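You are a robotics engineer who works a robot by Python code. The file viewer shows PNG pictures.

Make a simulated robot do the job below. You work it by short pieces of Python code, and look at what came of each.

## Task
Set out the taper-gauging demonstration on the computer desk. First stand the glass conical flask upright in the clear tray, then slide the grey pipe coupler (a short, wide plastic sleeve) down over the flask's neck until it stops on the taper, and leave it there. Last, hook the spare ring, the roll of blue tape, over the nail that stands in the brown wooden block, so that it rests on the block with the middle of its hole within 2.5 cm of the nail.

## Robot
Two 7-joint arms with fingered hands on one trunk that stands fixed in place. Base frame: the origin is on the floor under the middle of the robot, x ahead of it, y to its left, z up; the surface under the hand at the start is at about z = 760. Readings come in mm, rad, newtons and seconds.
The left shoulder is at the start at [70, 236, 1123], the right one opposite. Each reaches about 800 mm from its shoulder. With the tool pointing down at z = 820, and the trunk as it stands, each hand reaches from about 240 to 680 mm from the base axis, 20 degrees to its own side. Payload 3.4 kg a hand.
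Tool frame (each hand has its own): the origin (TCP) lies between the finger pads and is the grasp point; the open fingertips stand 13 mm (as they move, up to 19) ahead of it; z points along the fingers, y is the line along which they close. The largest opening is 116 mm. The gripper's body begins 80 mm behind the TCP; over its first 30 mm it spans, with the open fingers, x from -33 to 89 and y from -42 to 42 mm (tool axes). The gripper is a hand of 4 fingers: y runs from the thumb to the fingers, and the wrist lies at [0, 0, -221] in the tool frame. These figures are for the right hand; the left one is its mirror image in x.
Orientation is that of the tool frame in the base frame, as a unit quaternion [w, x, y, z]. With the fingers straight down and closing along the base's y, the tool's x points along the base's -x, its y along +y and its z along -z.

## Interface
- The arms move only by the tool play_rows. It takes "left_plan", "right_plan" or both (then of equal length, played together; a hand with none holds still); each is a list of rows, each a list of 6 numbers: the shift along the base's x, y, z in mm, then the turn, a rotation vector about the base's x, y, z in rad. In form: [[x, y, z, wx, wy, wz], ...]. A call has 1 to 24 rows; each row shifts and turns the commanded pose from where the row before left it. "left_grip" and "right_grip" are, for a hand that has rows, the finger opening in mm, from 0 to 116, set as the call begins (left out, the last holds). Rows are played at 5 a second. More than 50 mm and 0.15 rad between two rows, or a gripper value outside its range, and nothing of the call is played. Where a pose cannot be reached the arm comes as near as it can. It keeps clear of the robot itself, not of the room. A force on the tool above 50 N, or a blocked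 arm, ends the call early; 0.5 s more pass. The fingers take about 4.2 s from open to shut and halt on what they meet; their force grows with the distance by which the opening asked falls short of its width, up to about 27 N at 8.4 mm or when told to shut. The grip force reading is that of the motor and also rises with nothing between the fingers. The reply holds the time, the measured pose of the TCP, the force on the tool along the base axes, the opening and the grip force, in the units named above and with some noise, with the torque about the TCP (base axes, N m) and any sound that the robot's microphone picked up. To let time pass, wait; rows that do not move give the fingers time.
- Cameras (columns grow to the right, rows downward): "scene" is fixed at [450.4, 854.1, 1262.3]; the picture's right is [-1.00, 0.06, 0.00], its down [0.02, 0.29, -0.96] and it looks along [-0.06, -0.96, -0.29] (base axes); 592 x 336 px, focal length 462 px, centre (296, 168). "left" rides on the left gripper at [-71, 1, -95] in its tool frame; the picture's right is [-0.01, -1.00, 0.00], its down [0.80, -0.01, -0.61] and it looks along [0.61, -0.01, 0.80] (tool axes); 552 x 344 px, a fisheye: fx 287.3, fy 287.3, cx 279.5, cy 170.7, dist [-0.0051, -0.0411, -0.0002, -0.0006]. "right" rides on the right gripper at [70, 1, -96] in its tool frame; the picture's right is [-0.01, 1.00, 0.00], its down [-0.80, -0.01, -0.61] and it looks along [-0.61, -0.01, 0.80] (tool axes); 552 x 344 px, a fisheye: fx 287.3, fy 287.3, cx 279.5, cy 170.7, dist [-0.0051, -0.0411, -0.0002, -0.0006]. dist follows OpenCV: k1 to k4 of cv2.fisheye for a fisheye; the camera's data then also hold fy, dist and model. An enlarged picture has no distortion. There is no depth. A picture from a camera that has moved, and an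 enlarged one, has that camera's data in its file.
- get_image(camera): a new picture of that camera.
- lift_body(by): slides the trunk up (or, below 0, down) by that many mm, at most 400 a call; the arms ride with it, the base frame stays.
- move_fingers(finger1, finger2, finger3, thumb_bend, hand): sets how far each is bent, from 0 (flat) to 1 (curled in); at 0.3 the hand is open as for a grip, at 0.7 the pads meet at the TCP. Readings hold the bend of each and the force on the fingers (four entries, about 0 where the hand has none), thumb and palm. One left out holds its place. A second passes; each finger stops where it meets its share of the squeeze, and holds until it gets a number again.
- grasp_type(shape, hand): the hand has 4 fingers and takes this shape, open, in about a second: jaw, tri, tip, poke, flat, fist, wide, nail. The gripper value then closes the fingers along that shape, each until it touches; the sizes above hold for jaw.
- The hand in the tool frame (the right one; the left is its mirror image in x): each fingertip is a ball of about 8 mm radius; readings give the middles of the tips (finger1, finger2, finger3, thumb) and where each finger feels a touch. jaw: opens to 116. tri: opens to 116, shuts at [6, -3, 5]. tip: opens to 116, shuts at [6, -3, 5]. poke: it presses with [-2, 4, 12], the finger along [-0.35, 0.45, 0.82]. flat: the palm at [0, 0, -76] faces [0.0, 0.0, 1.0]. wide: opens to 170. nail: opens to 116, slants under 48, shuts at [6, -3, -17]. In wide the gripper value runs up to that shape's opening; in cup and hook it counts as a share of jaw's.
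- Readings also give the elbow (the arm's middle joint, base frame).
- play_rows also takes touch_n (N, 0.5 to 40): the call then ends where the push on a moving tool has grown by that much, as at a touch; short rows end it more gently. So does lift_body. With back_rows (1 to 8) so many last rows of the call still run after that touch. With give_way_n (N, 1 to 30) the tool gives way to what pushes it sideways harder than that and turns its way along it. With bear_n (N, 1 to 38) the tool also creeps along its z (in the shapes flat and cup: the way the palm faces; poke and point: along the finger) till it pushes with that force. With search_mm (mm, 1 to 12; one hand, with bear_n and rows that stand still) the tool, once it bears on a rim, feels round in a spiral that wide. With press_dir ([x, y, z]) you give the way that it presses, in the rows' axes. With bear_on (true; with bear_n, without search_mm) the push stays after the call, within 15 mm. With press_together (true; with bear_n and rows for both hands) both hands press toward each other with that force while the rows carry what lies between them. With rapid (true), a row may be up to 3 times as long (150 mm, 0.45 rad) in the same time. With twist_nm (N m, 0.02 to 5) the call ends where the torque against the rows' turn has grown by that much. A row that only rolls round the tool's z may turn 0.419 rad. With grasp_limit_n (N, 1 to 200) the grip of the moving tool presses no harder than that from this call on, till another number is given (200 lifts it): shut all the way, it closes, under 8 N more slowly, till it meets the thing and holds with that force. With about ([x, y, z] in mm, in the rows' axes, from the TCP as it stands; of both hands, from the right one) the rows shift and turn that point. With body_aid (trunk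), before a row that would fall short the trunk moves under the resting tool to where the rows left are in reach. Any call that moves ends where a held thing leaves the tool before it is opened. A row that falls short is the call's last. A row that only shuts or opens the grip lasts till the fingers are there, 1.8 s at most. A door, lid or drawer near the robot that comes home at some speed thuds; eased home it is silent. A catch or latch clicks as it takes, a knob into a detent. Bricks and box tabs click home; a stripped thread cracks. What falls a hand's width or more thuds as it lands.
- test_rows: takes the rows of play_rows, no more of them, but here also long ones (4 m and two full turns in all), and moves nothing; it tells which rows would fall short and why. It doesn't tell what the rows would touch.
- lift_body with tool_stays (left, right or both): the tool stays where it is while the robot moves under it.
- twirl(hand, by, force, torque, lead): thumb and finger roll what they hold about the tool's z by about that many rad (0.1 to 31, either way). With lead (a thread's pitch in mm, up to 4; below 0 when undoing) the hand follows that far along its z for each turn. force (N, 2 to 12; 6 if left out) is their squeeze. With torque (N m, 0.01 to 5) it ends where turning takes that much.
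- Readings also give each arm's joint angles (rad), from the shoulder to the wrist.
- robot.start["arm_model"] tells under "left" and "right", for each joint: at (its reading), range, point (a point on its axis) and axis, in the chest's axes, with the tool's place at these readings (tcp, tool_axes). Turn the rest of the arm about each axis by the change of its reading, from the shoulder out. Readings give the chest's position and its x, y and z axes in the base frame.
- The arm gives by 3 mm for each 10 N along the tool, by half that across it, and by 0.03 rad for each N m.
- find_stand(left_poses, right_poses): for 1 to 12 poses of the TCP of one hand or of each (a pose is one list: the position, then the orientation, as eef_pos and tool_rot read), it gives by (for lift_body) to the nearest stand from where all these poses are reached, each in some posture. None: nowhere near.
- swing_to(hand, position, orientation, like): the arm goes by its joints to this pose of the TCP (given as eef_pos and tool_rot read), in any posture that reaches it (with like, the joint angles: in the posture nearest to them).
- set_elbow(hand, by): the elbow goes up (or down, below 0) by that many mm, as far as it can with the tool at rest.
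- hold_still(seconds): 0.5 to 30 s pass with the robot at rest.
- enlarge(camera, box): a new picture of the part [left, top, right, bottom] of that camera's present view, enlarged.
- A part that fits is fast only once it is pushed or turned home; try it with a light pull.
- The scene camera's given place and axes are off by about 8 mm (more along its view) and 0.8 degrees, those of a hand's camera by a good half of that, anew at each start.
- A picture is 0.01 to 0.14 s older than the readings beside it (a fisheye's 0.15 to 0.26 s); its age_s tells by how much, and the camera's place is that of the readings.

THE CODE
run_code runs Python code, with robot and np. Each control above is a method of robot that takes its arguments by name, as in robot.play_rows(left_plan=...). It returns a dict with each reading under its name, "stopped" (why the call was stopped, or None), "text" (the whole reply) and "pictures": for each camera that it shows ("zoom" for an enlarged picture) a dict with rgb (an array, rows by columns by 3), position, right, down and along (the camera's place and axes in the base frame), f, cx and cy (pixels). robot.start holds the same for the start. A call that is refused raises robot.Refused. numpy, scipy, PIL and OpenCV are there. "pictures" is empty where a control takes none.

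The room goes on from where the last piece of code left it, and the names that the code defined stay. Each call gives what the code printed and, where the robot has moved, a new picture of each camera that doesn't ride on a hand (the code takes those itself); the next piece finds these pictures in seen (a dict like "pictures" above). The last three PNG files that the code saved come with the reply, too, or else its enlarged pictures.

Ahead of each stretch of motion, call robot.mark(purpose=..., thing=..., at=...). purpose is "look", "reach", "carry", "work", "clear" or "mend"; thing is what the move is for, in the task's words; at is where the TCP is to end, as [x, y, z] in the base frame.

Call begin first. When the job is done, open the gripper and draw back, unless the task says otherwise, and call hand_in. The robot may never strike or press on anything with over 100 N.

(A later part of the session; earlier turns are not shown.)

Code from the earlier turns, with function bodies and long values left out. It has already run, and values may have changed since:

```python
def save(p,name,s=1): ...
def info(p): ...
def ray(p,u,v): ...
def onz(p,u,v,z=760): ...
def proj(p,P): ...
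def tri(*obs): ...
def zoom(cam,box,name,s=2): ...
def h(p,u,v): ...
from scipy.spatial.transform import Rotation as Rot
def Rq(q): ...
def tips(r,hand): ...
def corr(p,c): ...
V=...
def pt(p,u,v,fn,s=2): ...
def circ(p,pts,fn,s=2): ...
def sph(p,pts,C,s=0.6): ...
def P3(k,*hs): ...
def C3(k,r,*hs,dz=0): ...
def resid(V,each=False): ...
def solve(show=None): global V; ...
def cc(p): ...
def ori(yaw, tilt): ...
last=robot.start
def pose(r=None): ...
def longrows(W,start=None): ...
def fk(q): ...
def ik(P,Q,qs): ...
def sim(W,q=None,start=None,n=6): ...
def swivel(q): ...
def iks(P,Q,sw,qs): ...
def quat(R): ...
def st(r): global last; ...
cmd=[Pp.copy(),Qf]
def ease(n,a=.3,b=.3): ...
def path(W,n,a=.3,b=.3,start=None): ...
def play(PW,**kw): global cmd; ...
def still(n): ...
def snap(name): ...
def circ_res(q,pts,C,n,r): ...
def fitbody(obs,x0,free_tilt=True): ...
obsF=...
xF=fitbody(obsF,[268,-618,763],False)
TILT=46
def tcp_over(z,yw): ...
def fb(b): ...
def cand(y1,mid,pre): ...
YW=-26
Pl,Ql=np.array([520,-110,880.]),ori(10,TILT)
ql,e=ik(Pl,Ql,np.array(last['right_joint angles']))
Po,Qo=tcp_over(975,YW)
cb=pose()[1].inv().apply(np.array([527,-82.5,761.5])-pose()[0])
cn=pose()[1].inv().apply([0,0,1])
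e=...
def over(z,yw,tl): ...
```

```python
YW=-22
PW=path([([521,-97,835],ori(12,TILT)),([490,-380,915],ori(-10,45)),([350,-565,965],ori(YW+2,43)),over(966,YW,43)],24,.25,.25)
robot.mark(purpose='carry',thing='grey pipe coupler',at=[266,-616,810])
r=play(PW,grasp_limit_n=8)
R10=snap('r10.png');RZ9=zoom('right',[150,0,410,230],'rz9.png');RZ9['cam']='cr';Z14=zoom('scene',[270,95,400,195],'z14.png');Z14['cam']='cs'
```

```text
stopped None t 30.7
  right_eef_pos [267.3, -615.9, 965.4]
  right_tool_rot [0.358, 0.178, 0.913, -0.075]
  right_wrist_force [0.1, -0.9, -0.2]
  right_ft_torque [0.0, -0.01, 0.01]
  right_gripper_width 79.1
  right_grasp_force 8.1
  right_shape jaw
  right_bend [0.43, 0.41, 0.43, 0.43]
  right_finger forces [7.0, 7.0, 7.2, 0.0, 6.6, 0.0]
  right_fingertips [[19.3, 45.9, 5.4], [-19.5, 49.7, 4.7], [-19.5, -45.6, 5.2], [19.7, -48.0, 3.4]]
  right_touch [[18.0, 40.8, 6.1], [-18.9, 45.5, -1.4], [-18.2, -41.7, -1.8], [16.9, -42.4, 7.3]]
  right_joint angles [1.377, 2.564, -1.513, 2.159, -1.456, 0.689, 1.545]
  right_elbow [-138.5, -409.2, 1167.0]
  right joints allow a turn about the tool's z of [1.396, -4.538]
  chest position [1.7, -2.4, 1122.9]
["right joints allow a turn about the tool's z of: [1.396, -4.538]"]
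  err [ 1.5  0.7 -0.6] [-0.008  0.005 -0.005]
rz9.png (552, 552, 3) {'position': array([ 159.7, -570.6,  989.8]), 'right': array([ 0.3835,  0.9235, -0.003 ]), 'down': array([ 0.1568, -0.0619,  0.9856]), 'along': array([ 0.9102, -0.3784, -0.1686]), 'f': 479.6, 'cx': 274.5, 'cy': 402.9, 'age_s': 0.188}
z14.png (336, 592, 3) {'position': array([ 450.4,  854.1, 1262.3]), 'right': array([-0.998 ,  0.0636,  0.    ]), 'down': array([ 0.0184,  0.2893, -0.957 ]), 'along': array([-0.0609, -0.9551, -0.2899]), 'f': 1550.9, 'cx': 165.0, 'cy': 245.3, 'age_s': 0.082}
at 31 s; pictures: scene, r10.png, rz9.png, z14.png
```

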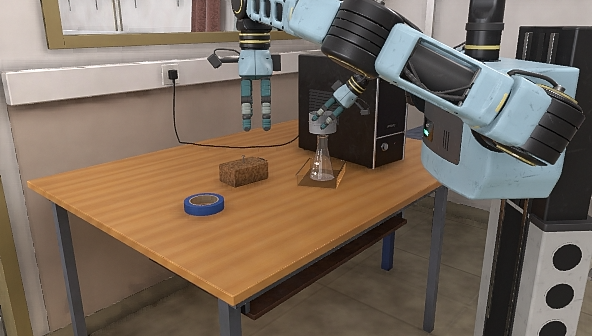

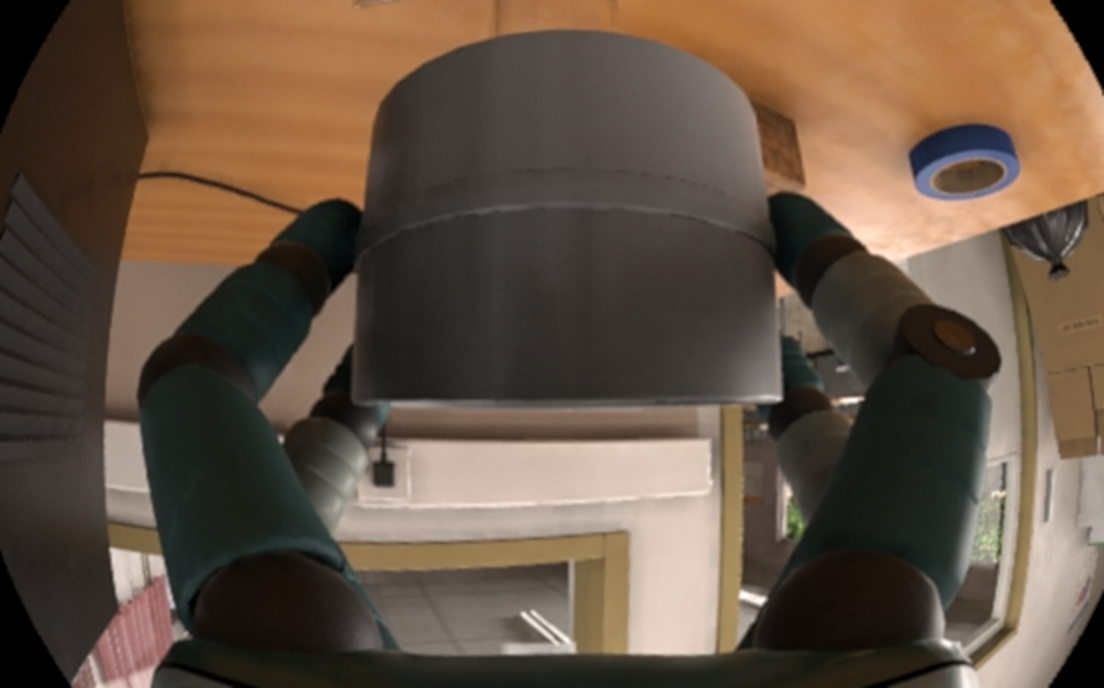

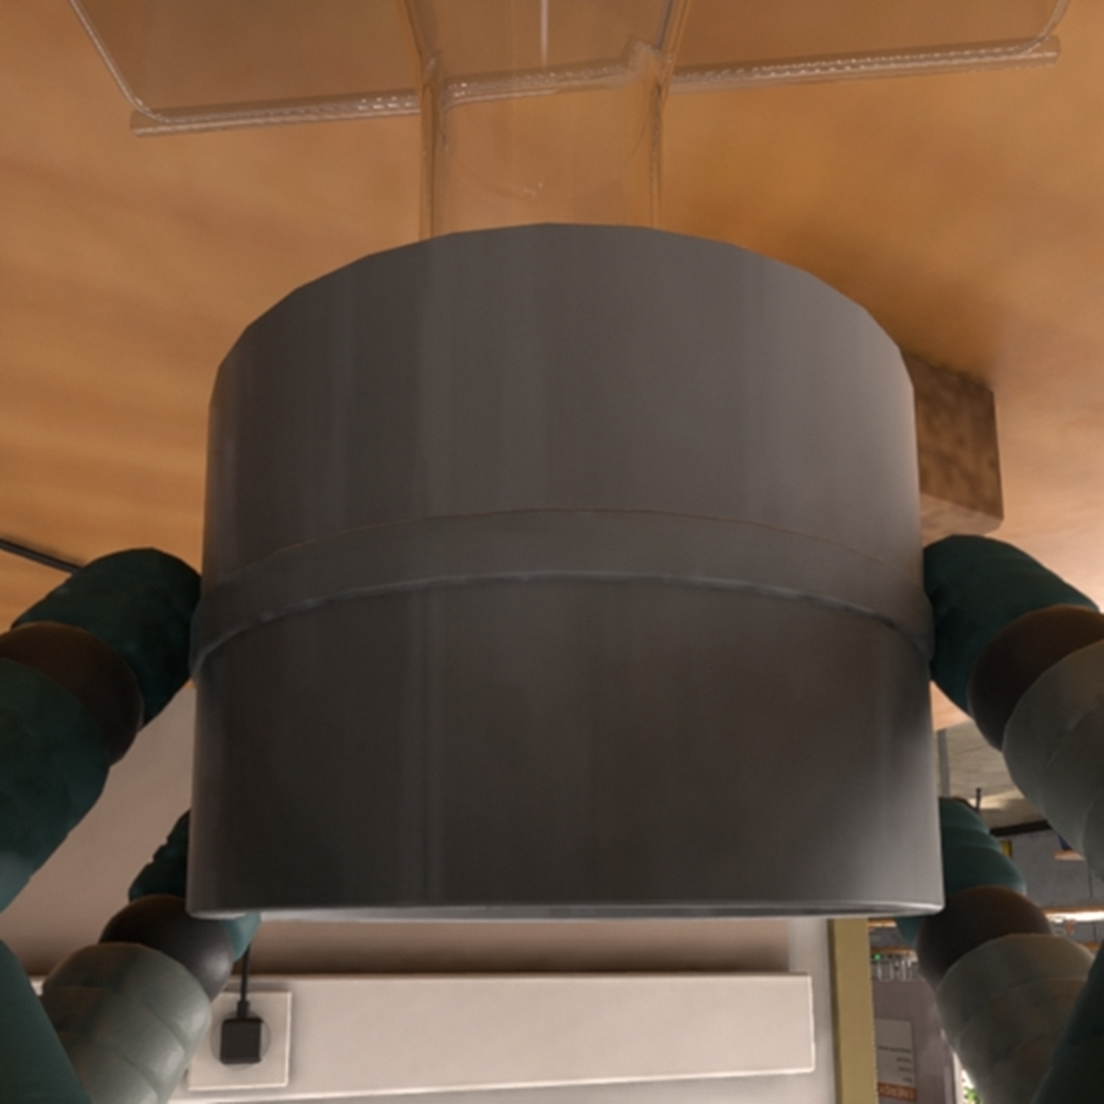

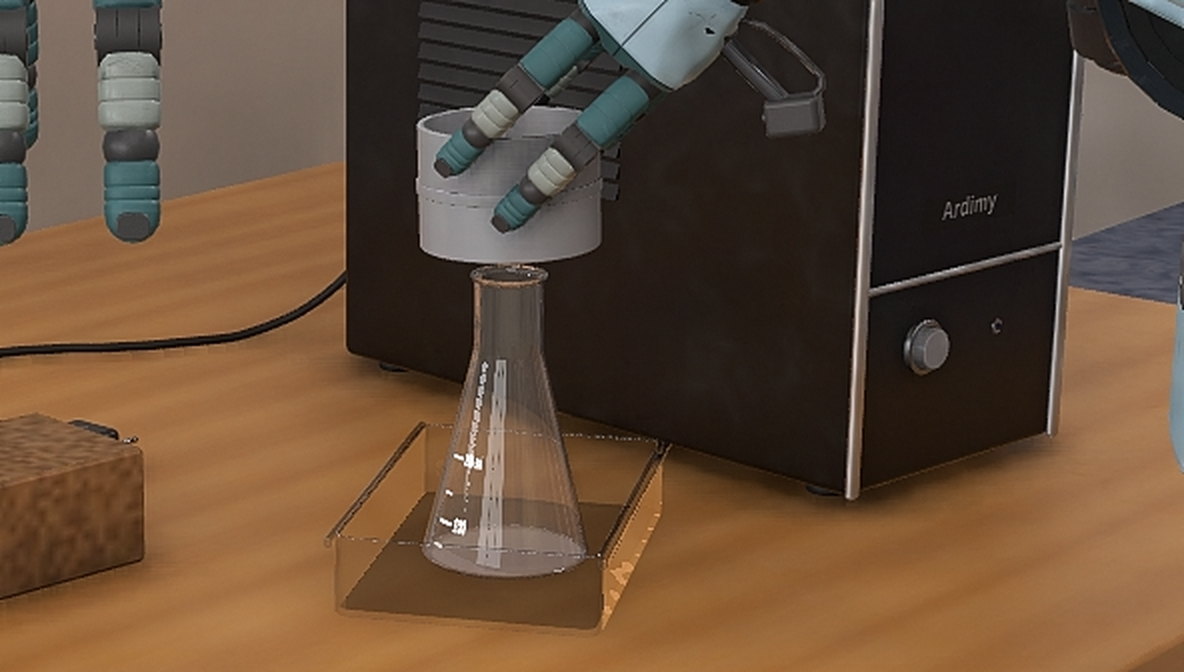

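```python
ch,cr_=V['cph'][0],V['cpr'][0]
xc=fitbody([(RZ9,[(548,222),(360,260),(730,244),(246,327),(865,311),(218,370),(902,351)],0,cr_,.5),(RZ9,[(186,912),(944,907),(560,904),(560,918)],ch,cr_,.5),(Z14,[(417,122),(470,108)],ch,cr_,1),(Z14,[(420,243),(510,263),(602,242)],0,cr_,1)],[269,-617,924])
xF=fitbody(obsF,[268,-618,763],False)
q=cc(RZ9);print('neck pred',proj(q,[[xF[0],xF[1],z] for z in (870,890)])*2,'seen 542')
print('lip pred',proj(cc(Z14),[xF[0],xF[1],xF[2]+143.1])*2,'seen 510,275')
p,R=pose();n=np.array([xc[3],xc[4],1]);n/=np.linalg.norm(n)
cb=R.inv().apply(xc[:3]-p);cn=R.inv().apply(n);print(cb,cn,np.degrees(np.arctan2(-cn[0],-cn[2])))
Q=ori(YW,TILT);Qs=Rot.from_rotvec(np.cross(Q.apply(cn),[0,0,1]))*Q
def at(zb): return np.r_[xF[:2],zb]-Qs.apply(cb),Qs
PW=path([at(870),at(792)],12);print(PW[-1][0])
print(robot.test_rows(right_plan=longrows(PW+[at(775),at(760)],tuple(cmd)))['text'])
```

```text
base [ 269.1 -615.1  924.1] lean deg [ 1.9 -0.7] res [ 0.  -0.7 -0.5  0.1 -0.4  0.1  0.6  1.1  0.8  0.1 -0.1  0.2 -0.2  0.3
  0.5  1.   0.  -0. ]
base [ 268.8 -617.7  763.4] lean deg [-0. -0.] res [ 0.2 -0.6  0.1  0.9  0.5 -0.4 -0.6 -0.8  0.6 -1.4  0.2 -2.3 -0.4 -0.7
  0.5  1.  -0.  -0. ]
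neck pred [[539.76576862 113.30318463]
 [540.2336591  238.20137967]] seen 542
lip pred [[509.27053493 276.07319412]] seen 510,275
[27.13073969  1.8348542  31.12640543] [-0.70663857 -0.00907046 -0.70751654] 44.96442804578637
[ 265.70202103 -618.01081331  833.21071248]
every row is in reach
right fingertips at the last pose, as now bent (base frame): [[275.0, -571.0, 783.0], [301.0, -577.0, 810.0], [265.0, -666.0, 811.0], [239.0, -657.0, 785.0]]
at 31 s; pictures: scene
```

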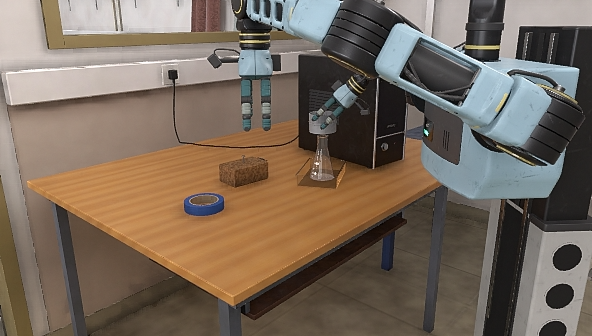

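```python
robot.mark(purpose='work',thing="grey pipe coupler, down over the flask's neck",at=[266,-618,810])
r=play(PW)
R11=snap('r11.png');RZ10=zoom('right',[150,0,410,230],'rz10.png');RZ10['cam']='cr';Z15=zoom('scene',[280,120,395,195],'z15.png');Z15['cam']='cs'
p,R=pose();print(p+R.apply(cb),R.apply(cn))
```

```text
stopped None t 33.6
  right_eef_pos [267.8, -616.5, 833.2]
  right_tool_rot [0.373, 0.176, 0.908, -0.079]
  right_wrist_force [0.5, 0.2, -1.1]
  right_ft_torque [0.0, 0.0, 0.0]
  right_gripper_width 80.9
  right_grasp_force 8.0
  right_shape jaw
  right_bend [0.43, 0.41, 0.44, 0.42]
  right_finger forces [7.0, 7.4, 7.9, 0.1, 7.0, 0.1]
  right_fingertips [[19.3, 45.9, 5.4], [-19.5, 49.7, 4.7], [-19.5, -45.6, 5.2], [18.1, -48.0, 5.2]]
  right_touch [[17.5, 40.4, 5.8], [-17.8, 44.6, -1.9], [-17.6, -41.8, -1.8], [16.0, -43.0, 7.1]]
  right_joint angles [1.415, 2.414, -1.979, 2.054, -1.847, 0.284, 1.719]
  right_elbow [-116.9, -435.5, 1140.0]
  right joints allow a turn about the tool's z of [1.396, -5.934]
  chest position [0.9, -1.9, 1123.2]
["right joints allow a turn about the tool's z of: [1.396, -5.934]"]
  err [ 2.1  1.5 -0. ] [-0.002  0.004 -0.004]
rz10.png (552, 552, 3) {'position': array([ 158.7, -573.8,  852.7]), 'right': array([ 0.3844,  0.9231, -0.0051]), 'down': array([ 0.1277, -0.0477,  0.9907]), 'along': array([ 0.9143, -0.3814, -0.1363]), 'f': 479.6, 'cx': 274.5, 'cy': 402.9, 'age_s': 0.185}
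z15.png (336, 592, 3) {'position': array([ 450.4,  854.1, 1262.3]), 'right': array([-0.998 ,  0.0636,  0.    ]), 'down': array([ 0.0184,  0.2893, -0.957 ]), 'along': array([-0.0609, -0.9551, -0.2899]), 'f': 2067.9, 'cx': 110.1, 'cy': 215.0, 'age_s': 0.111}
[ 270.788065   -616.28020881  791.97719077] [0.0037943  0.00178519 0.99999121]
at 34 s; pictures: scene, r11.png, rz10.png, z15.png
```

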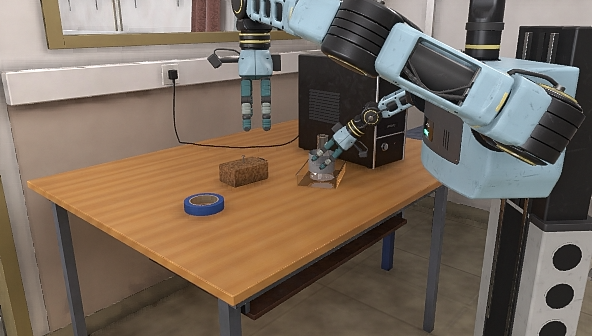

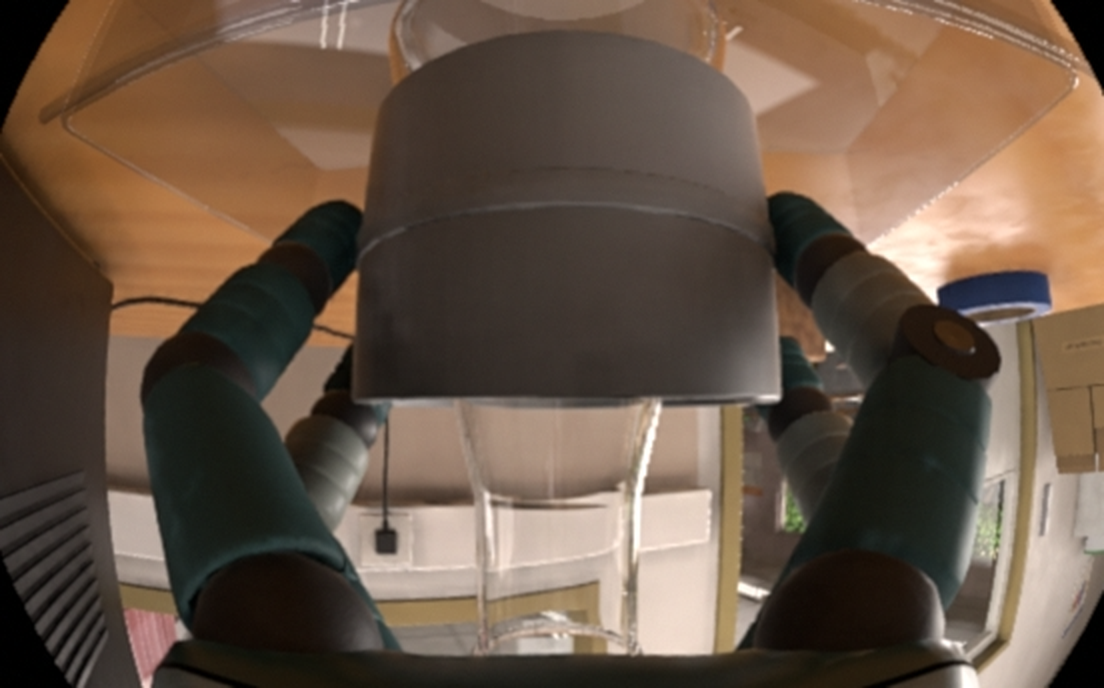

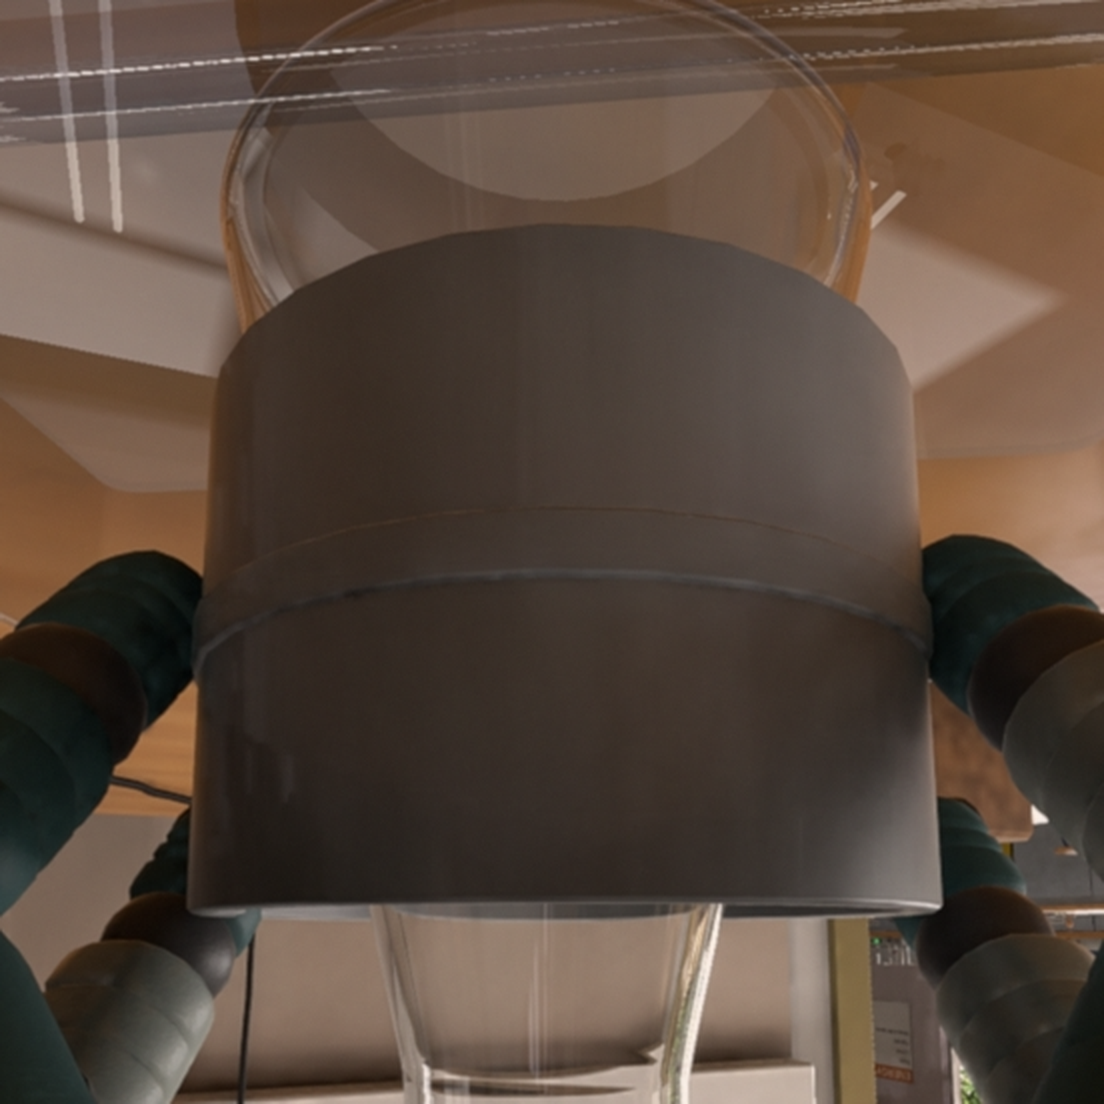

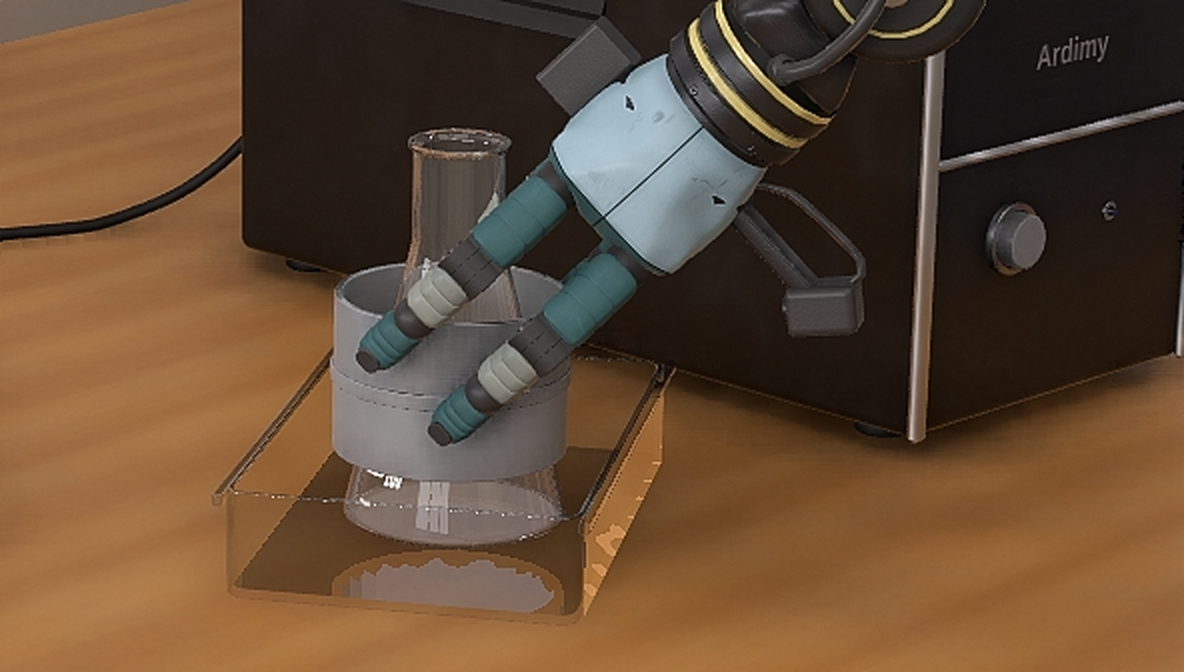

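```python
cmd[0]=cmd[0]+np.array([1.5,1.3,0])
PW=[at(z) for z in [788,784,780,777,774.5,772,770,768,766,764,762,760]]
r=play(PW,touch_n=3)
R12=snap('r12.png');RZ11=zoom('right',[150,0,410,230],'rz11.png');RZ11['cam']='cr';Z16=zoom('scene',[280,130,365,195],'z16.png');Z16['cam']='cs'
p,R=pose();print(p+R.apply(cb),R.apply(cn))
```

```text
stopped stopped in row 7 (right hand): the force on the tool changed by as much as was asked; the commanded pose now lies on the row's line, as far along as the tool got t 35.4
  right_eef_pos [265.6, -617.7, 818.7]
  right_tool_rot [0.372, 0.176, 0.908, -0.078]
  right_wrist_force [-0.4, 0.3, 0.8]
  right_ft_torque [0.01, 0.0, -0.03]
  right_gripper_width 80.9
  right_grasp_force 8.2
  right_shape jaw
  right_bend [0.43, 0.41, 0.43, 0.42]
  right_finger forces [6.9, 7.3, 8.2, 0.1, 7.2, 0.1]
  right_fingertips [[19.3, 45.9, 5.4], [-19.5, 49.7, 4.7], [-19.5, -45.6, 5.2], [18.1, -48.0, 5.2]]
  right_touch [[18.7, 40.3, 6.3], [-18.1, 45.0, -3.0], [-17.6, -41.5, -2.0], [15.7, -43.2, 7.2]]
  right_joint angles [1.445, 2.398, -2.033, 2.025, -1.883, 0.26, 1.73]
  right_elbow [-114.9, -438.8, 1134.7]
  right joints allow a turn about the tool's z of [1.396, -5.76]
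  chest position [0.8, -1.7, 1123.1]
["right joints allow a turn about the tool's z of: [1.396, -5.76]", "stopped in row 7 (right hand): the force on the tool changed by as much as was asked; the commanded pose now lies on the row's line, as far along as the tool got"]
  err [-0.1  0.3 17.5] [ 0.     0.005 -0.003]
rz11.png (552, 552, 3) {'position': array([ 157.3, -574.1,  837.4]), 'right': array([ 0.3858,  0.9226, -0.0035]), 'down': array([ 0.1289, -0.0501,  0.9904]), 'along': array([ 0.9136, -0.3826, -0.1383]), 'f': 479.6, 'cx': 274.5, 'cy': 402.9, 'age_s': 0.192}
z16.png (336, 592, 3) {'position': array([ 450.4,  854.1, 1262.3]), 'right': array([-0.998 ,  0.0636,  0.    ]), 'down': array([ 0.0184,  0.2893, -0.957 ]), 'along': array([-0.0609, -0.9551, -0.2899]), 'f': 2386.0, 'cx': 159.0, 'cy': 196.4, 'age_s': 0.119}
[ 268.5275777 -617.3891271  777.4734371] [ 5.25734206e-03 -3.79352884e-04  9.99986108e-01]
at 35 s; pictures: scene, r12.png, rz11.png, z16.png
```

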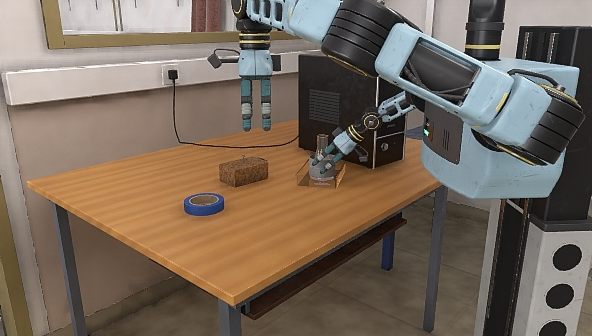

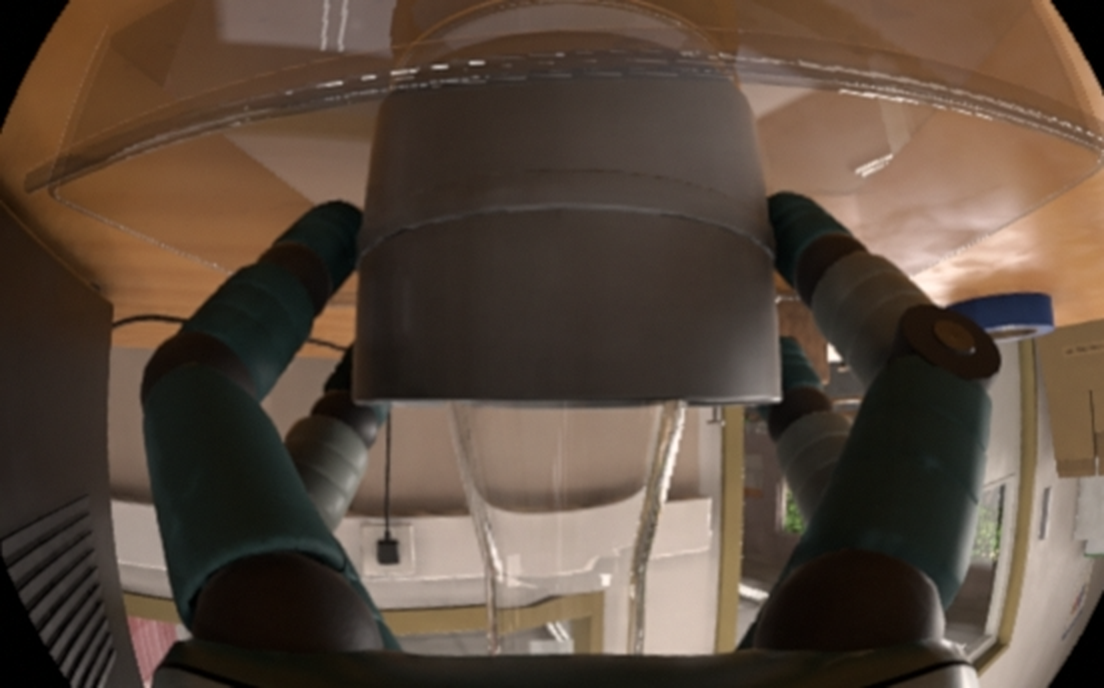

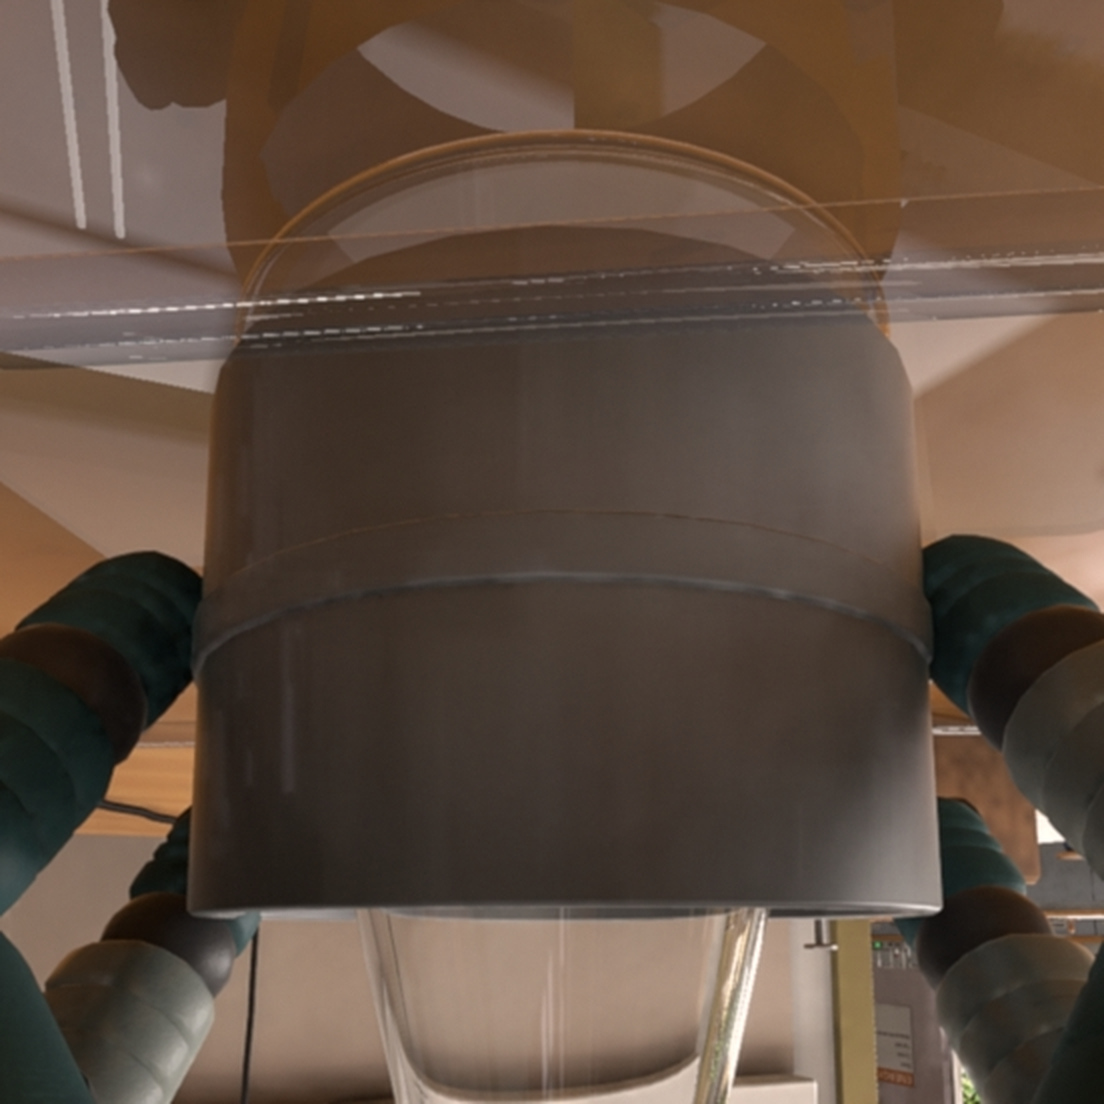

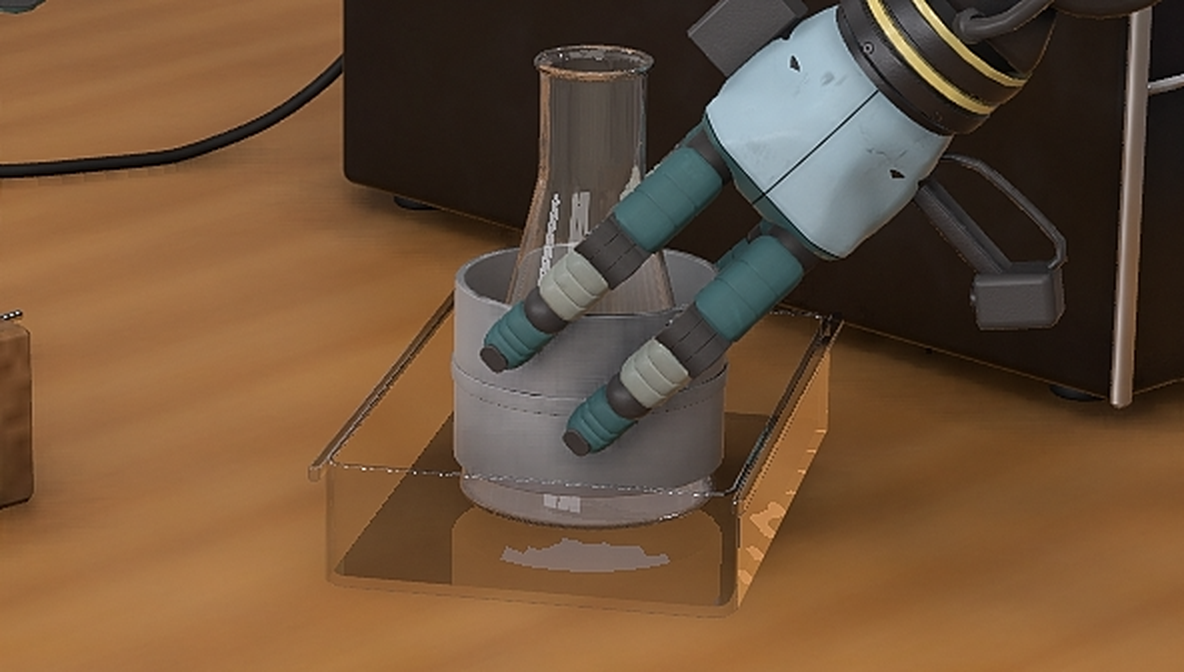

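```python
robot.mark(purpose='clear',thing='grey pipe coupler',at=[266,-618,819])
r=play(still(4),right_grip=104)
R13=snap('r13.png');Z17=zoom('scene',[280,130,365,195],'z17.png');Z17['cam']='cs'
for tl in (10,12):
    Qp=ori(-15,tl);Pt=np.r_[V['tp'],775.3]-5*Qp.apply([0,0,1]);Qn=ori(-40,tl);Pn=np.r_[V['nail'],833]-5*Qn.apply([0,0,1])
    PW=path([([263,-616.5,880],ori(YW,44)),([270,-615,940],ori(YW,39)),([340,-570,955],ori(-21,33)),([560,-425,880],ori(-16,16)),(Pt+[-2,0,45],Qp)],24,.2,.25)
    print(tl,robot.test_rows(right_plan=longrows(PW,tuple(cmd)))['text'].split('\n')[0])
    print(robot.test_rows(right_plan=longrows(PW[1::2]+[(Pt,Qp),(Pt+[0,0,80],Qp),(Pn+[0,0,40],Qn),(Pn-[0,0,4],Qn)],tuple(cmd)))['text'].split('\n')[0])
print(np.array([p for p,_ in PW]).round())
```

```text
stopped None t 36.9
  right_eef_pos [265.7, -617.7, 818.6]
  right_tool_rot [0.373, 0.176, 0.908, -0.079]
  right_wrist_force [-0.9, -0.3, 0.7]
  right_mean force [0.11, 0.02, 0.13]
  right_ft_torque [0.01, 0.0, 0.03]
  right_gripper_width 105.2
  right_grasp_force 0.1
  right_shape jaw
  right_bend [0.34, 0.34, 0.34, 0.34]
  right_finger forces [0.0, 0.0, 0.1, 0.0, 0.0, 0.1]
  right_fingertips [[19.4, 60.0, 4.7], [-20.0, 60.1, 5.2], [-18.7, -60.8, 4.6], [17.8, -60.3, 4.5]]
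  right_joint angles [1.445, 2.398, -2.033, 2.025, -1.883, 0.258, 1.73]
  right_elbow [-114.9, -438.8, 1134.7]
  right joints allow a turn about the tool's z of [1.396, -5.76]
  chest position [0.8, -1.8, 1123.2]
["right joints allow a turn about the tool's z of: [1.396, -5.76]"]
  err [ 0.1  0.  -0.1] [-0.002 -0.001 -0.001]
z17.png (336, 592, 3) {'position': array([ 450.4,  854.1, 1262.3]), 'right': array([-0.998 ,  0.0636,  0.    ]), 'down': array([ 0.0184,  0.2893, -0.957 ]), 'along': array([-0.0609, -0.9551, -0.2899]), 'f': 2386.0, 'cx': 159.0, 'cy': 196.4, 'age_s': 0.067}
10 every row is in reach
every row is in reach
12 every row is in reach
every row is in reach
[[ 265. -618.  824.]
 [ 264. -617.  838.]
 [ 263. -617.  860.]
 [ 263. -616.  888.]
 [ 265. -616.  916.]
 [ 271. -615.  941.]
 [ 293. -601.  950.]
 [ 317. -585.  954.]
 [ 341. -569.  955.]
 [ 365. -554.  954.]
 [ 389. -538.  950.]
 [ 412. -523.  944.]
 [ 435. -508.  937.]
 [ 458. -492.  929.]
 [ 481. -477.  919.]
 [ 504. -462.  909.]
 [ 526. -447.  898.]
 [ 549. -433.  886.]
 [ 571. -418.  874.]
 [ 590. -405.  860.]
 [ 606. -394.  846.]
 [ 618. -386.  835.]
 [ 626. -382.  828.]
 [ 628. -380.  825.]]
at 37 s; pictures: scene, r13.png, z17.png
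```

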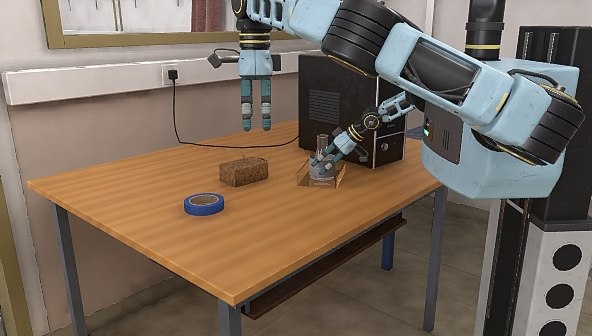

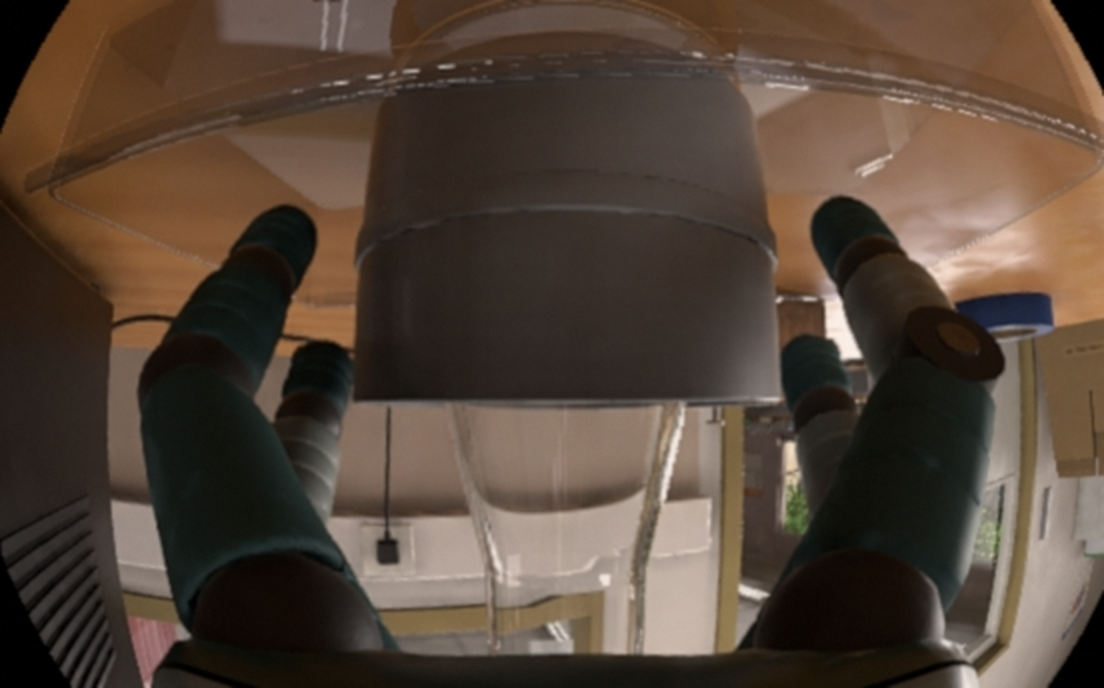

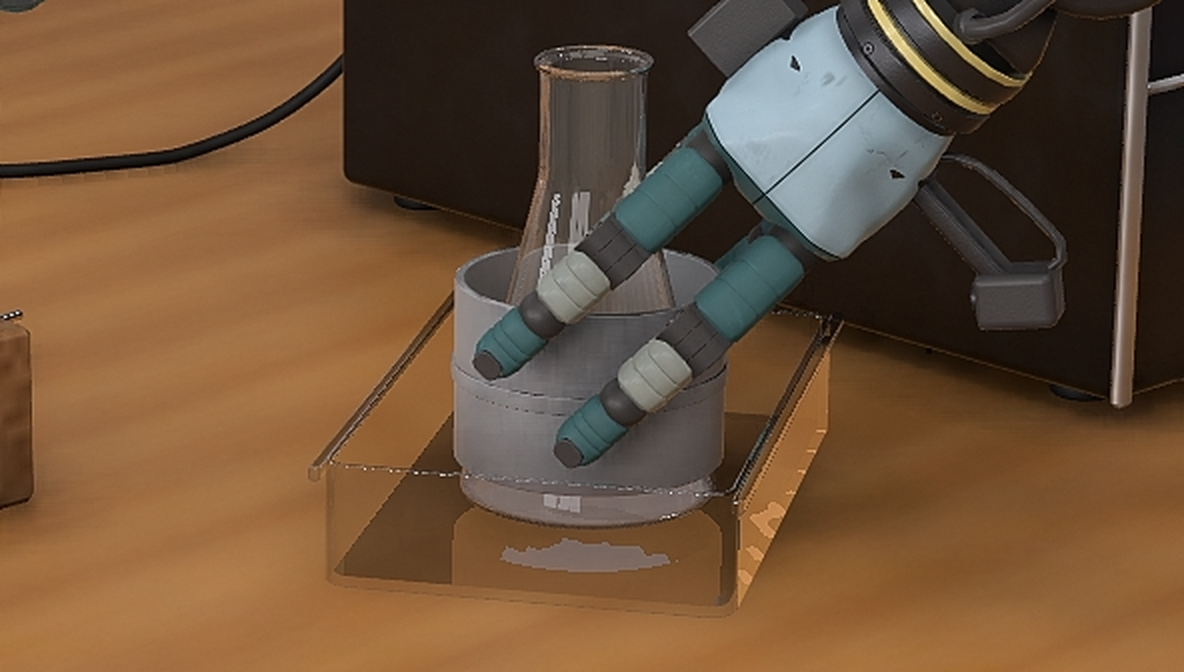

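```python
tl=11
Qp=ori(-15,tl);Pt=np.r_[V['tp'],775.0]-5*Qp.apply([0,0,1])
PW=path([([263,-616.5,880],ori(YW,44)),([270,-615,940],ori(YW,39)),([340,-570,955],ori(-21,33)),([560,-425,875],ori(-16,16)),(Pt+[-1,0,38],Qp)],24,.2,.25)
t=robot.test_rows(right_plan=longrows(PW,tuple(cmd)))['text'];print(t)
if t.startswith('every'):
    robot.mark(purpose='reach',thing='roll of blue tape',at=Pt.round().tolist())
    r=play(PW,right_grip=116)
    R14=snap('r14.png');RZ12=zoom('right',[150,0,410,230],'rz12.png');RZ12['cam']='cr';Z18=zoom('scene',[160,140,350,225],'z18.png');Z18['cam']='cs'
```

```text
every row is in reach
right fingertips at the last pose, as now bent (base frame): [[627.0, -318.0, 808.0], [663.0, -327.0, 816.0], [633.0, -443.0, 816.0], [597.0, -434.0, 809.0]]
stopped None t 42.2
  right_eef_pos [630.5, -380.1, 815.9]
  right_tool_rot [0.098, 0.13, 0.987, -0.013]
  right_wrist_force [-0.6, -0.2, 0.2]
  right_ft_torque [0.01, -0.04, 0.04]
  right_gripper_width 116.0
  right_grasp_force 0.0
  right_shape jaw
  right_bend [0.3, 0.3, 0.29, 0.28]
  right_finger forces [0.0, 0.1, 0.0, 0.0, 0.0, 0.0]
  right_fingertips [[18.5, 65.6, 4.1], [-19.1, 65.8, 4.3], [-18.7, -66.3, 5.2], [17.8, -66.4, 4.6]]
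  right_joint angles [1.161, 0.71, -1.075, 0.967, -2.033, 1.388, 2.021]
  right_elbow [281.3, -393.2, 1047.7]
  right joints allow a turn about the tool's z of [1.047, -5.061]
  chest position [4.6, -1.5, 1123.3]
["right joints allow a turn about the tool's z of: [1.047, -5.061]"]
  err [ 0.9 -0.3 -2. ] [-0.002 -0.006 -0.   ]
rz12.png (552, 552, 3) {'position': array([ 545. , -358. ,  898.1]), 'right': array([0.2677, 0.9635, 0.0015]), 'down': array([ 0.6368, -0.178 ,  0.7502]), 'along': array([ 0.7231, -0.1998, -0.6612]), 'f': 479.6, 'cx': 274.5, 'cy': 402.9, 'age_s': 0.174}
z18.png (336, 592, 3) {'position': array([ 450.4,  854.1, 1262.3]), 'right': array([-0.998 ,  0.0636,  0.    ]), 'down': array([ 0.0184,  0.2893, -0.957 ]), 'along': array([-0.0609, -0.9551, -0.2899]), 'f': 1438.2, 'cx': 423.7, 'cy': 122.8, 'age_s': 0.1}
at 42 s; pictures: scene, r14.png, rz12.png, z18.png
```

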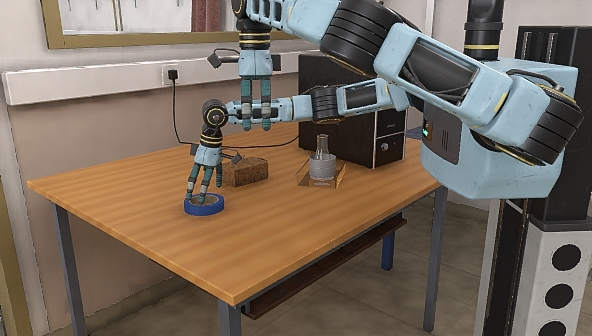

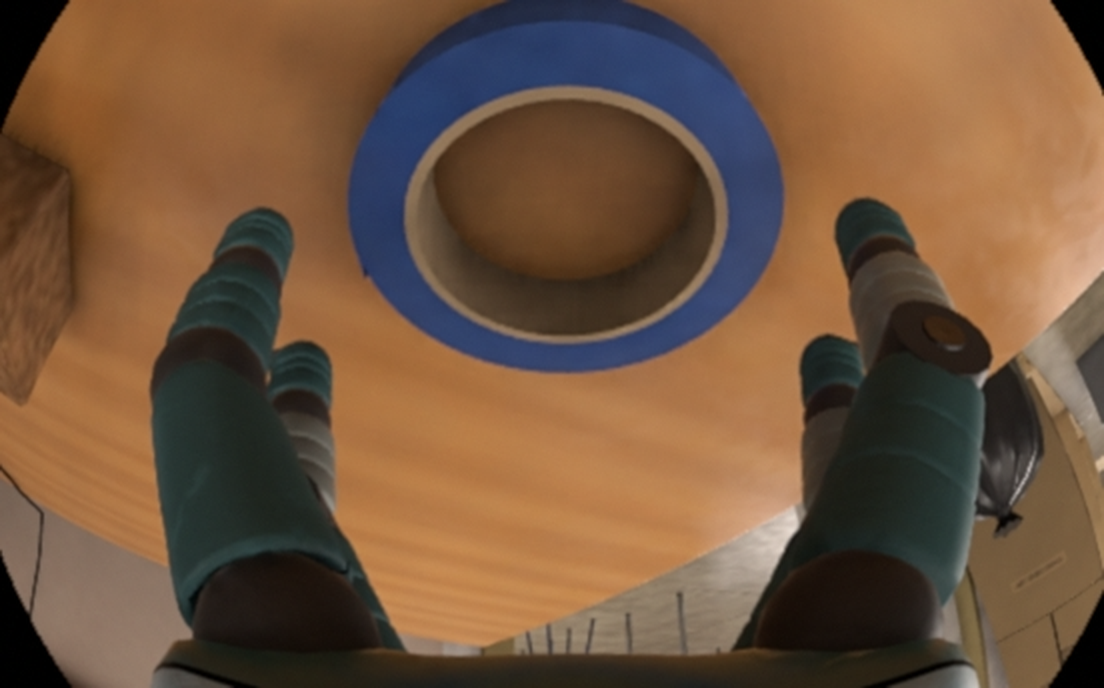

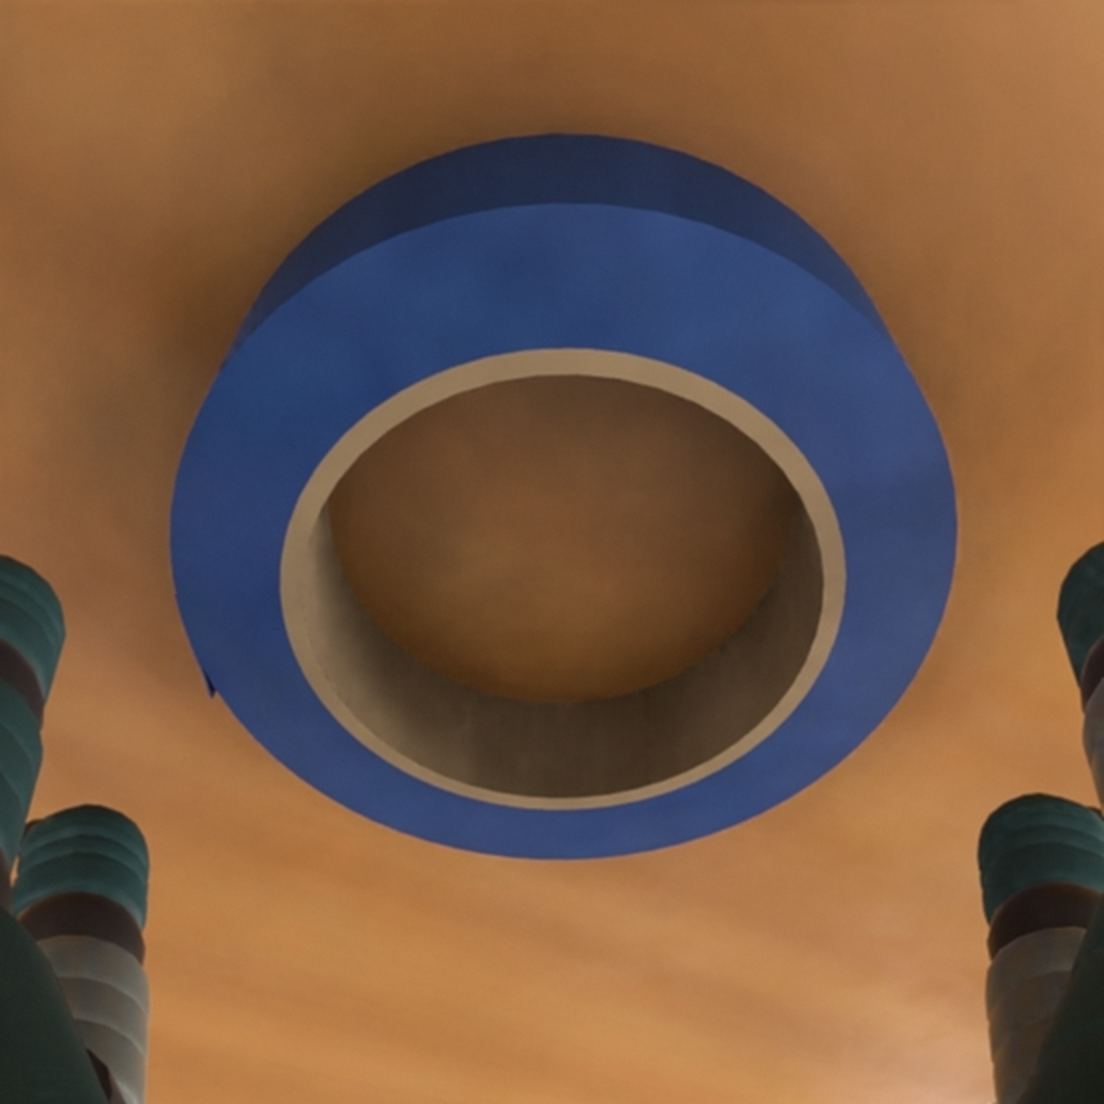

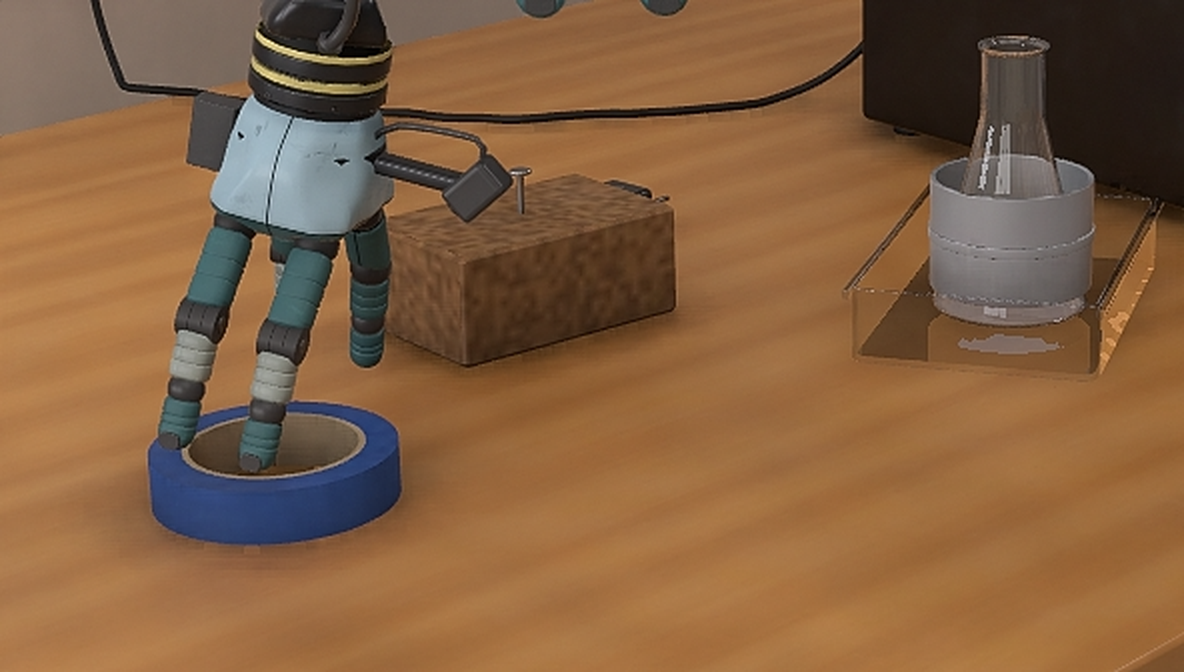

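```python
oT=[(170,530),(957,525),(565,203),(560,860),(300,289),(830,285),(300,781),(830,771)];iT=[(280,580),(847,575),(565,348),(560,810)]
circ(RZ12,oT,C3('tp','tpr','tph'),4);circ(RZ12,iT,C3('tp','tpi','tph'),4);circ(RZ12,[(563,133)],C3('tp','tpr'),4)
solve(['cs','cr','zt','tp','tph','tpr','tpi','nail','bh','nh'])
xt=fitbody([(RZ12,oT,V['tph'][0],V['tpr'][0],1),(RZ12,iT,V['tph'][0],V['tpi'][0],1),(RZ12,[(563,133)],0,V['tpr'][0],1)],[631,-380,761],False)
T=tips(last,'right');print(T.round(1),np.linalg.norm(T[:,:2]-xt[:2],axis=1)-8-V['tpr'][0])
```

```text
rms 0.5698115776888563
cs [ -0.6  -2.1   6.3 -11.9   0.4   2.1] [1.1 1.  1.7 0.9 0.9 1.3]
cr [-0.3 -0.1  0.2 -4.5 -3.9  9. ] [0.4 0.3 0.4 0.8 0.7 1.3]
zt [760.9] [0.4]
nail [ 529.5 -621.5] [0.5 0.6]
bh [57.6] [0.6]
nh [24.1] [0.6]
tp [ 631.8 -380.4] [0.4 0.4]
tph [24.2] [0.4]
tpr [55.7] [0.2]
tpi [41.] [0.2]
base [ 631.9 -380.5  760.7] lean deg [0. 0.] res [-0.4 -0.5 -0.3 -0.2  0.4  0.2  0.6  0.2 -0.4 -0.  -0.7 -0.1  0.7  0.
  0. ]
[[ 630.7 -312.3  808.2]
 [ 666.4 -321.6  815.4]
 [ 632.  -449.2  814.5]
 [ 597.3 -440.   807.9]] [4.55035488 4.56847074 4.96434951 5.08304643]
at 42 s; pictures: none, as the robot has not moved
```

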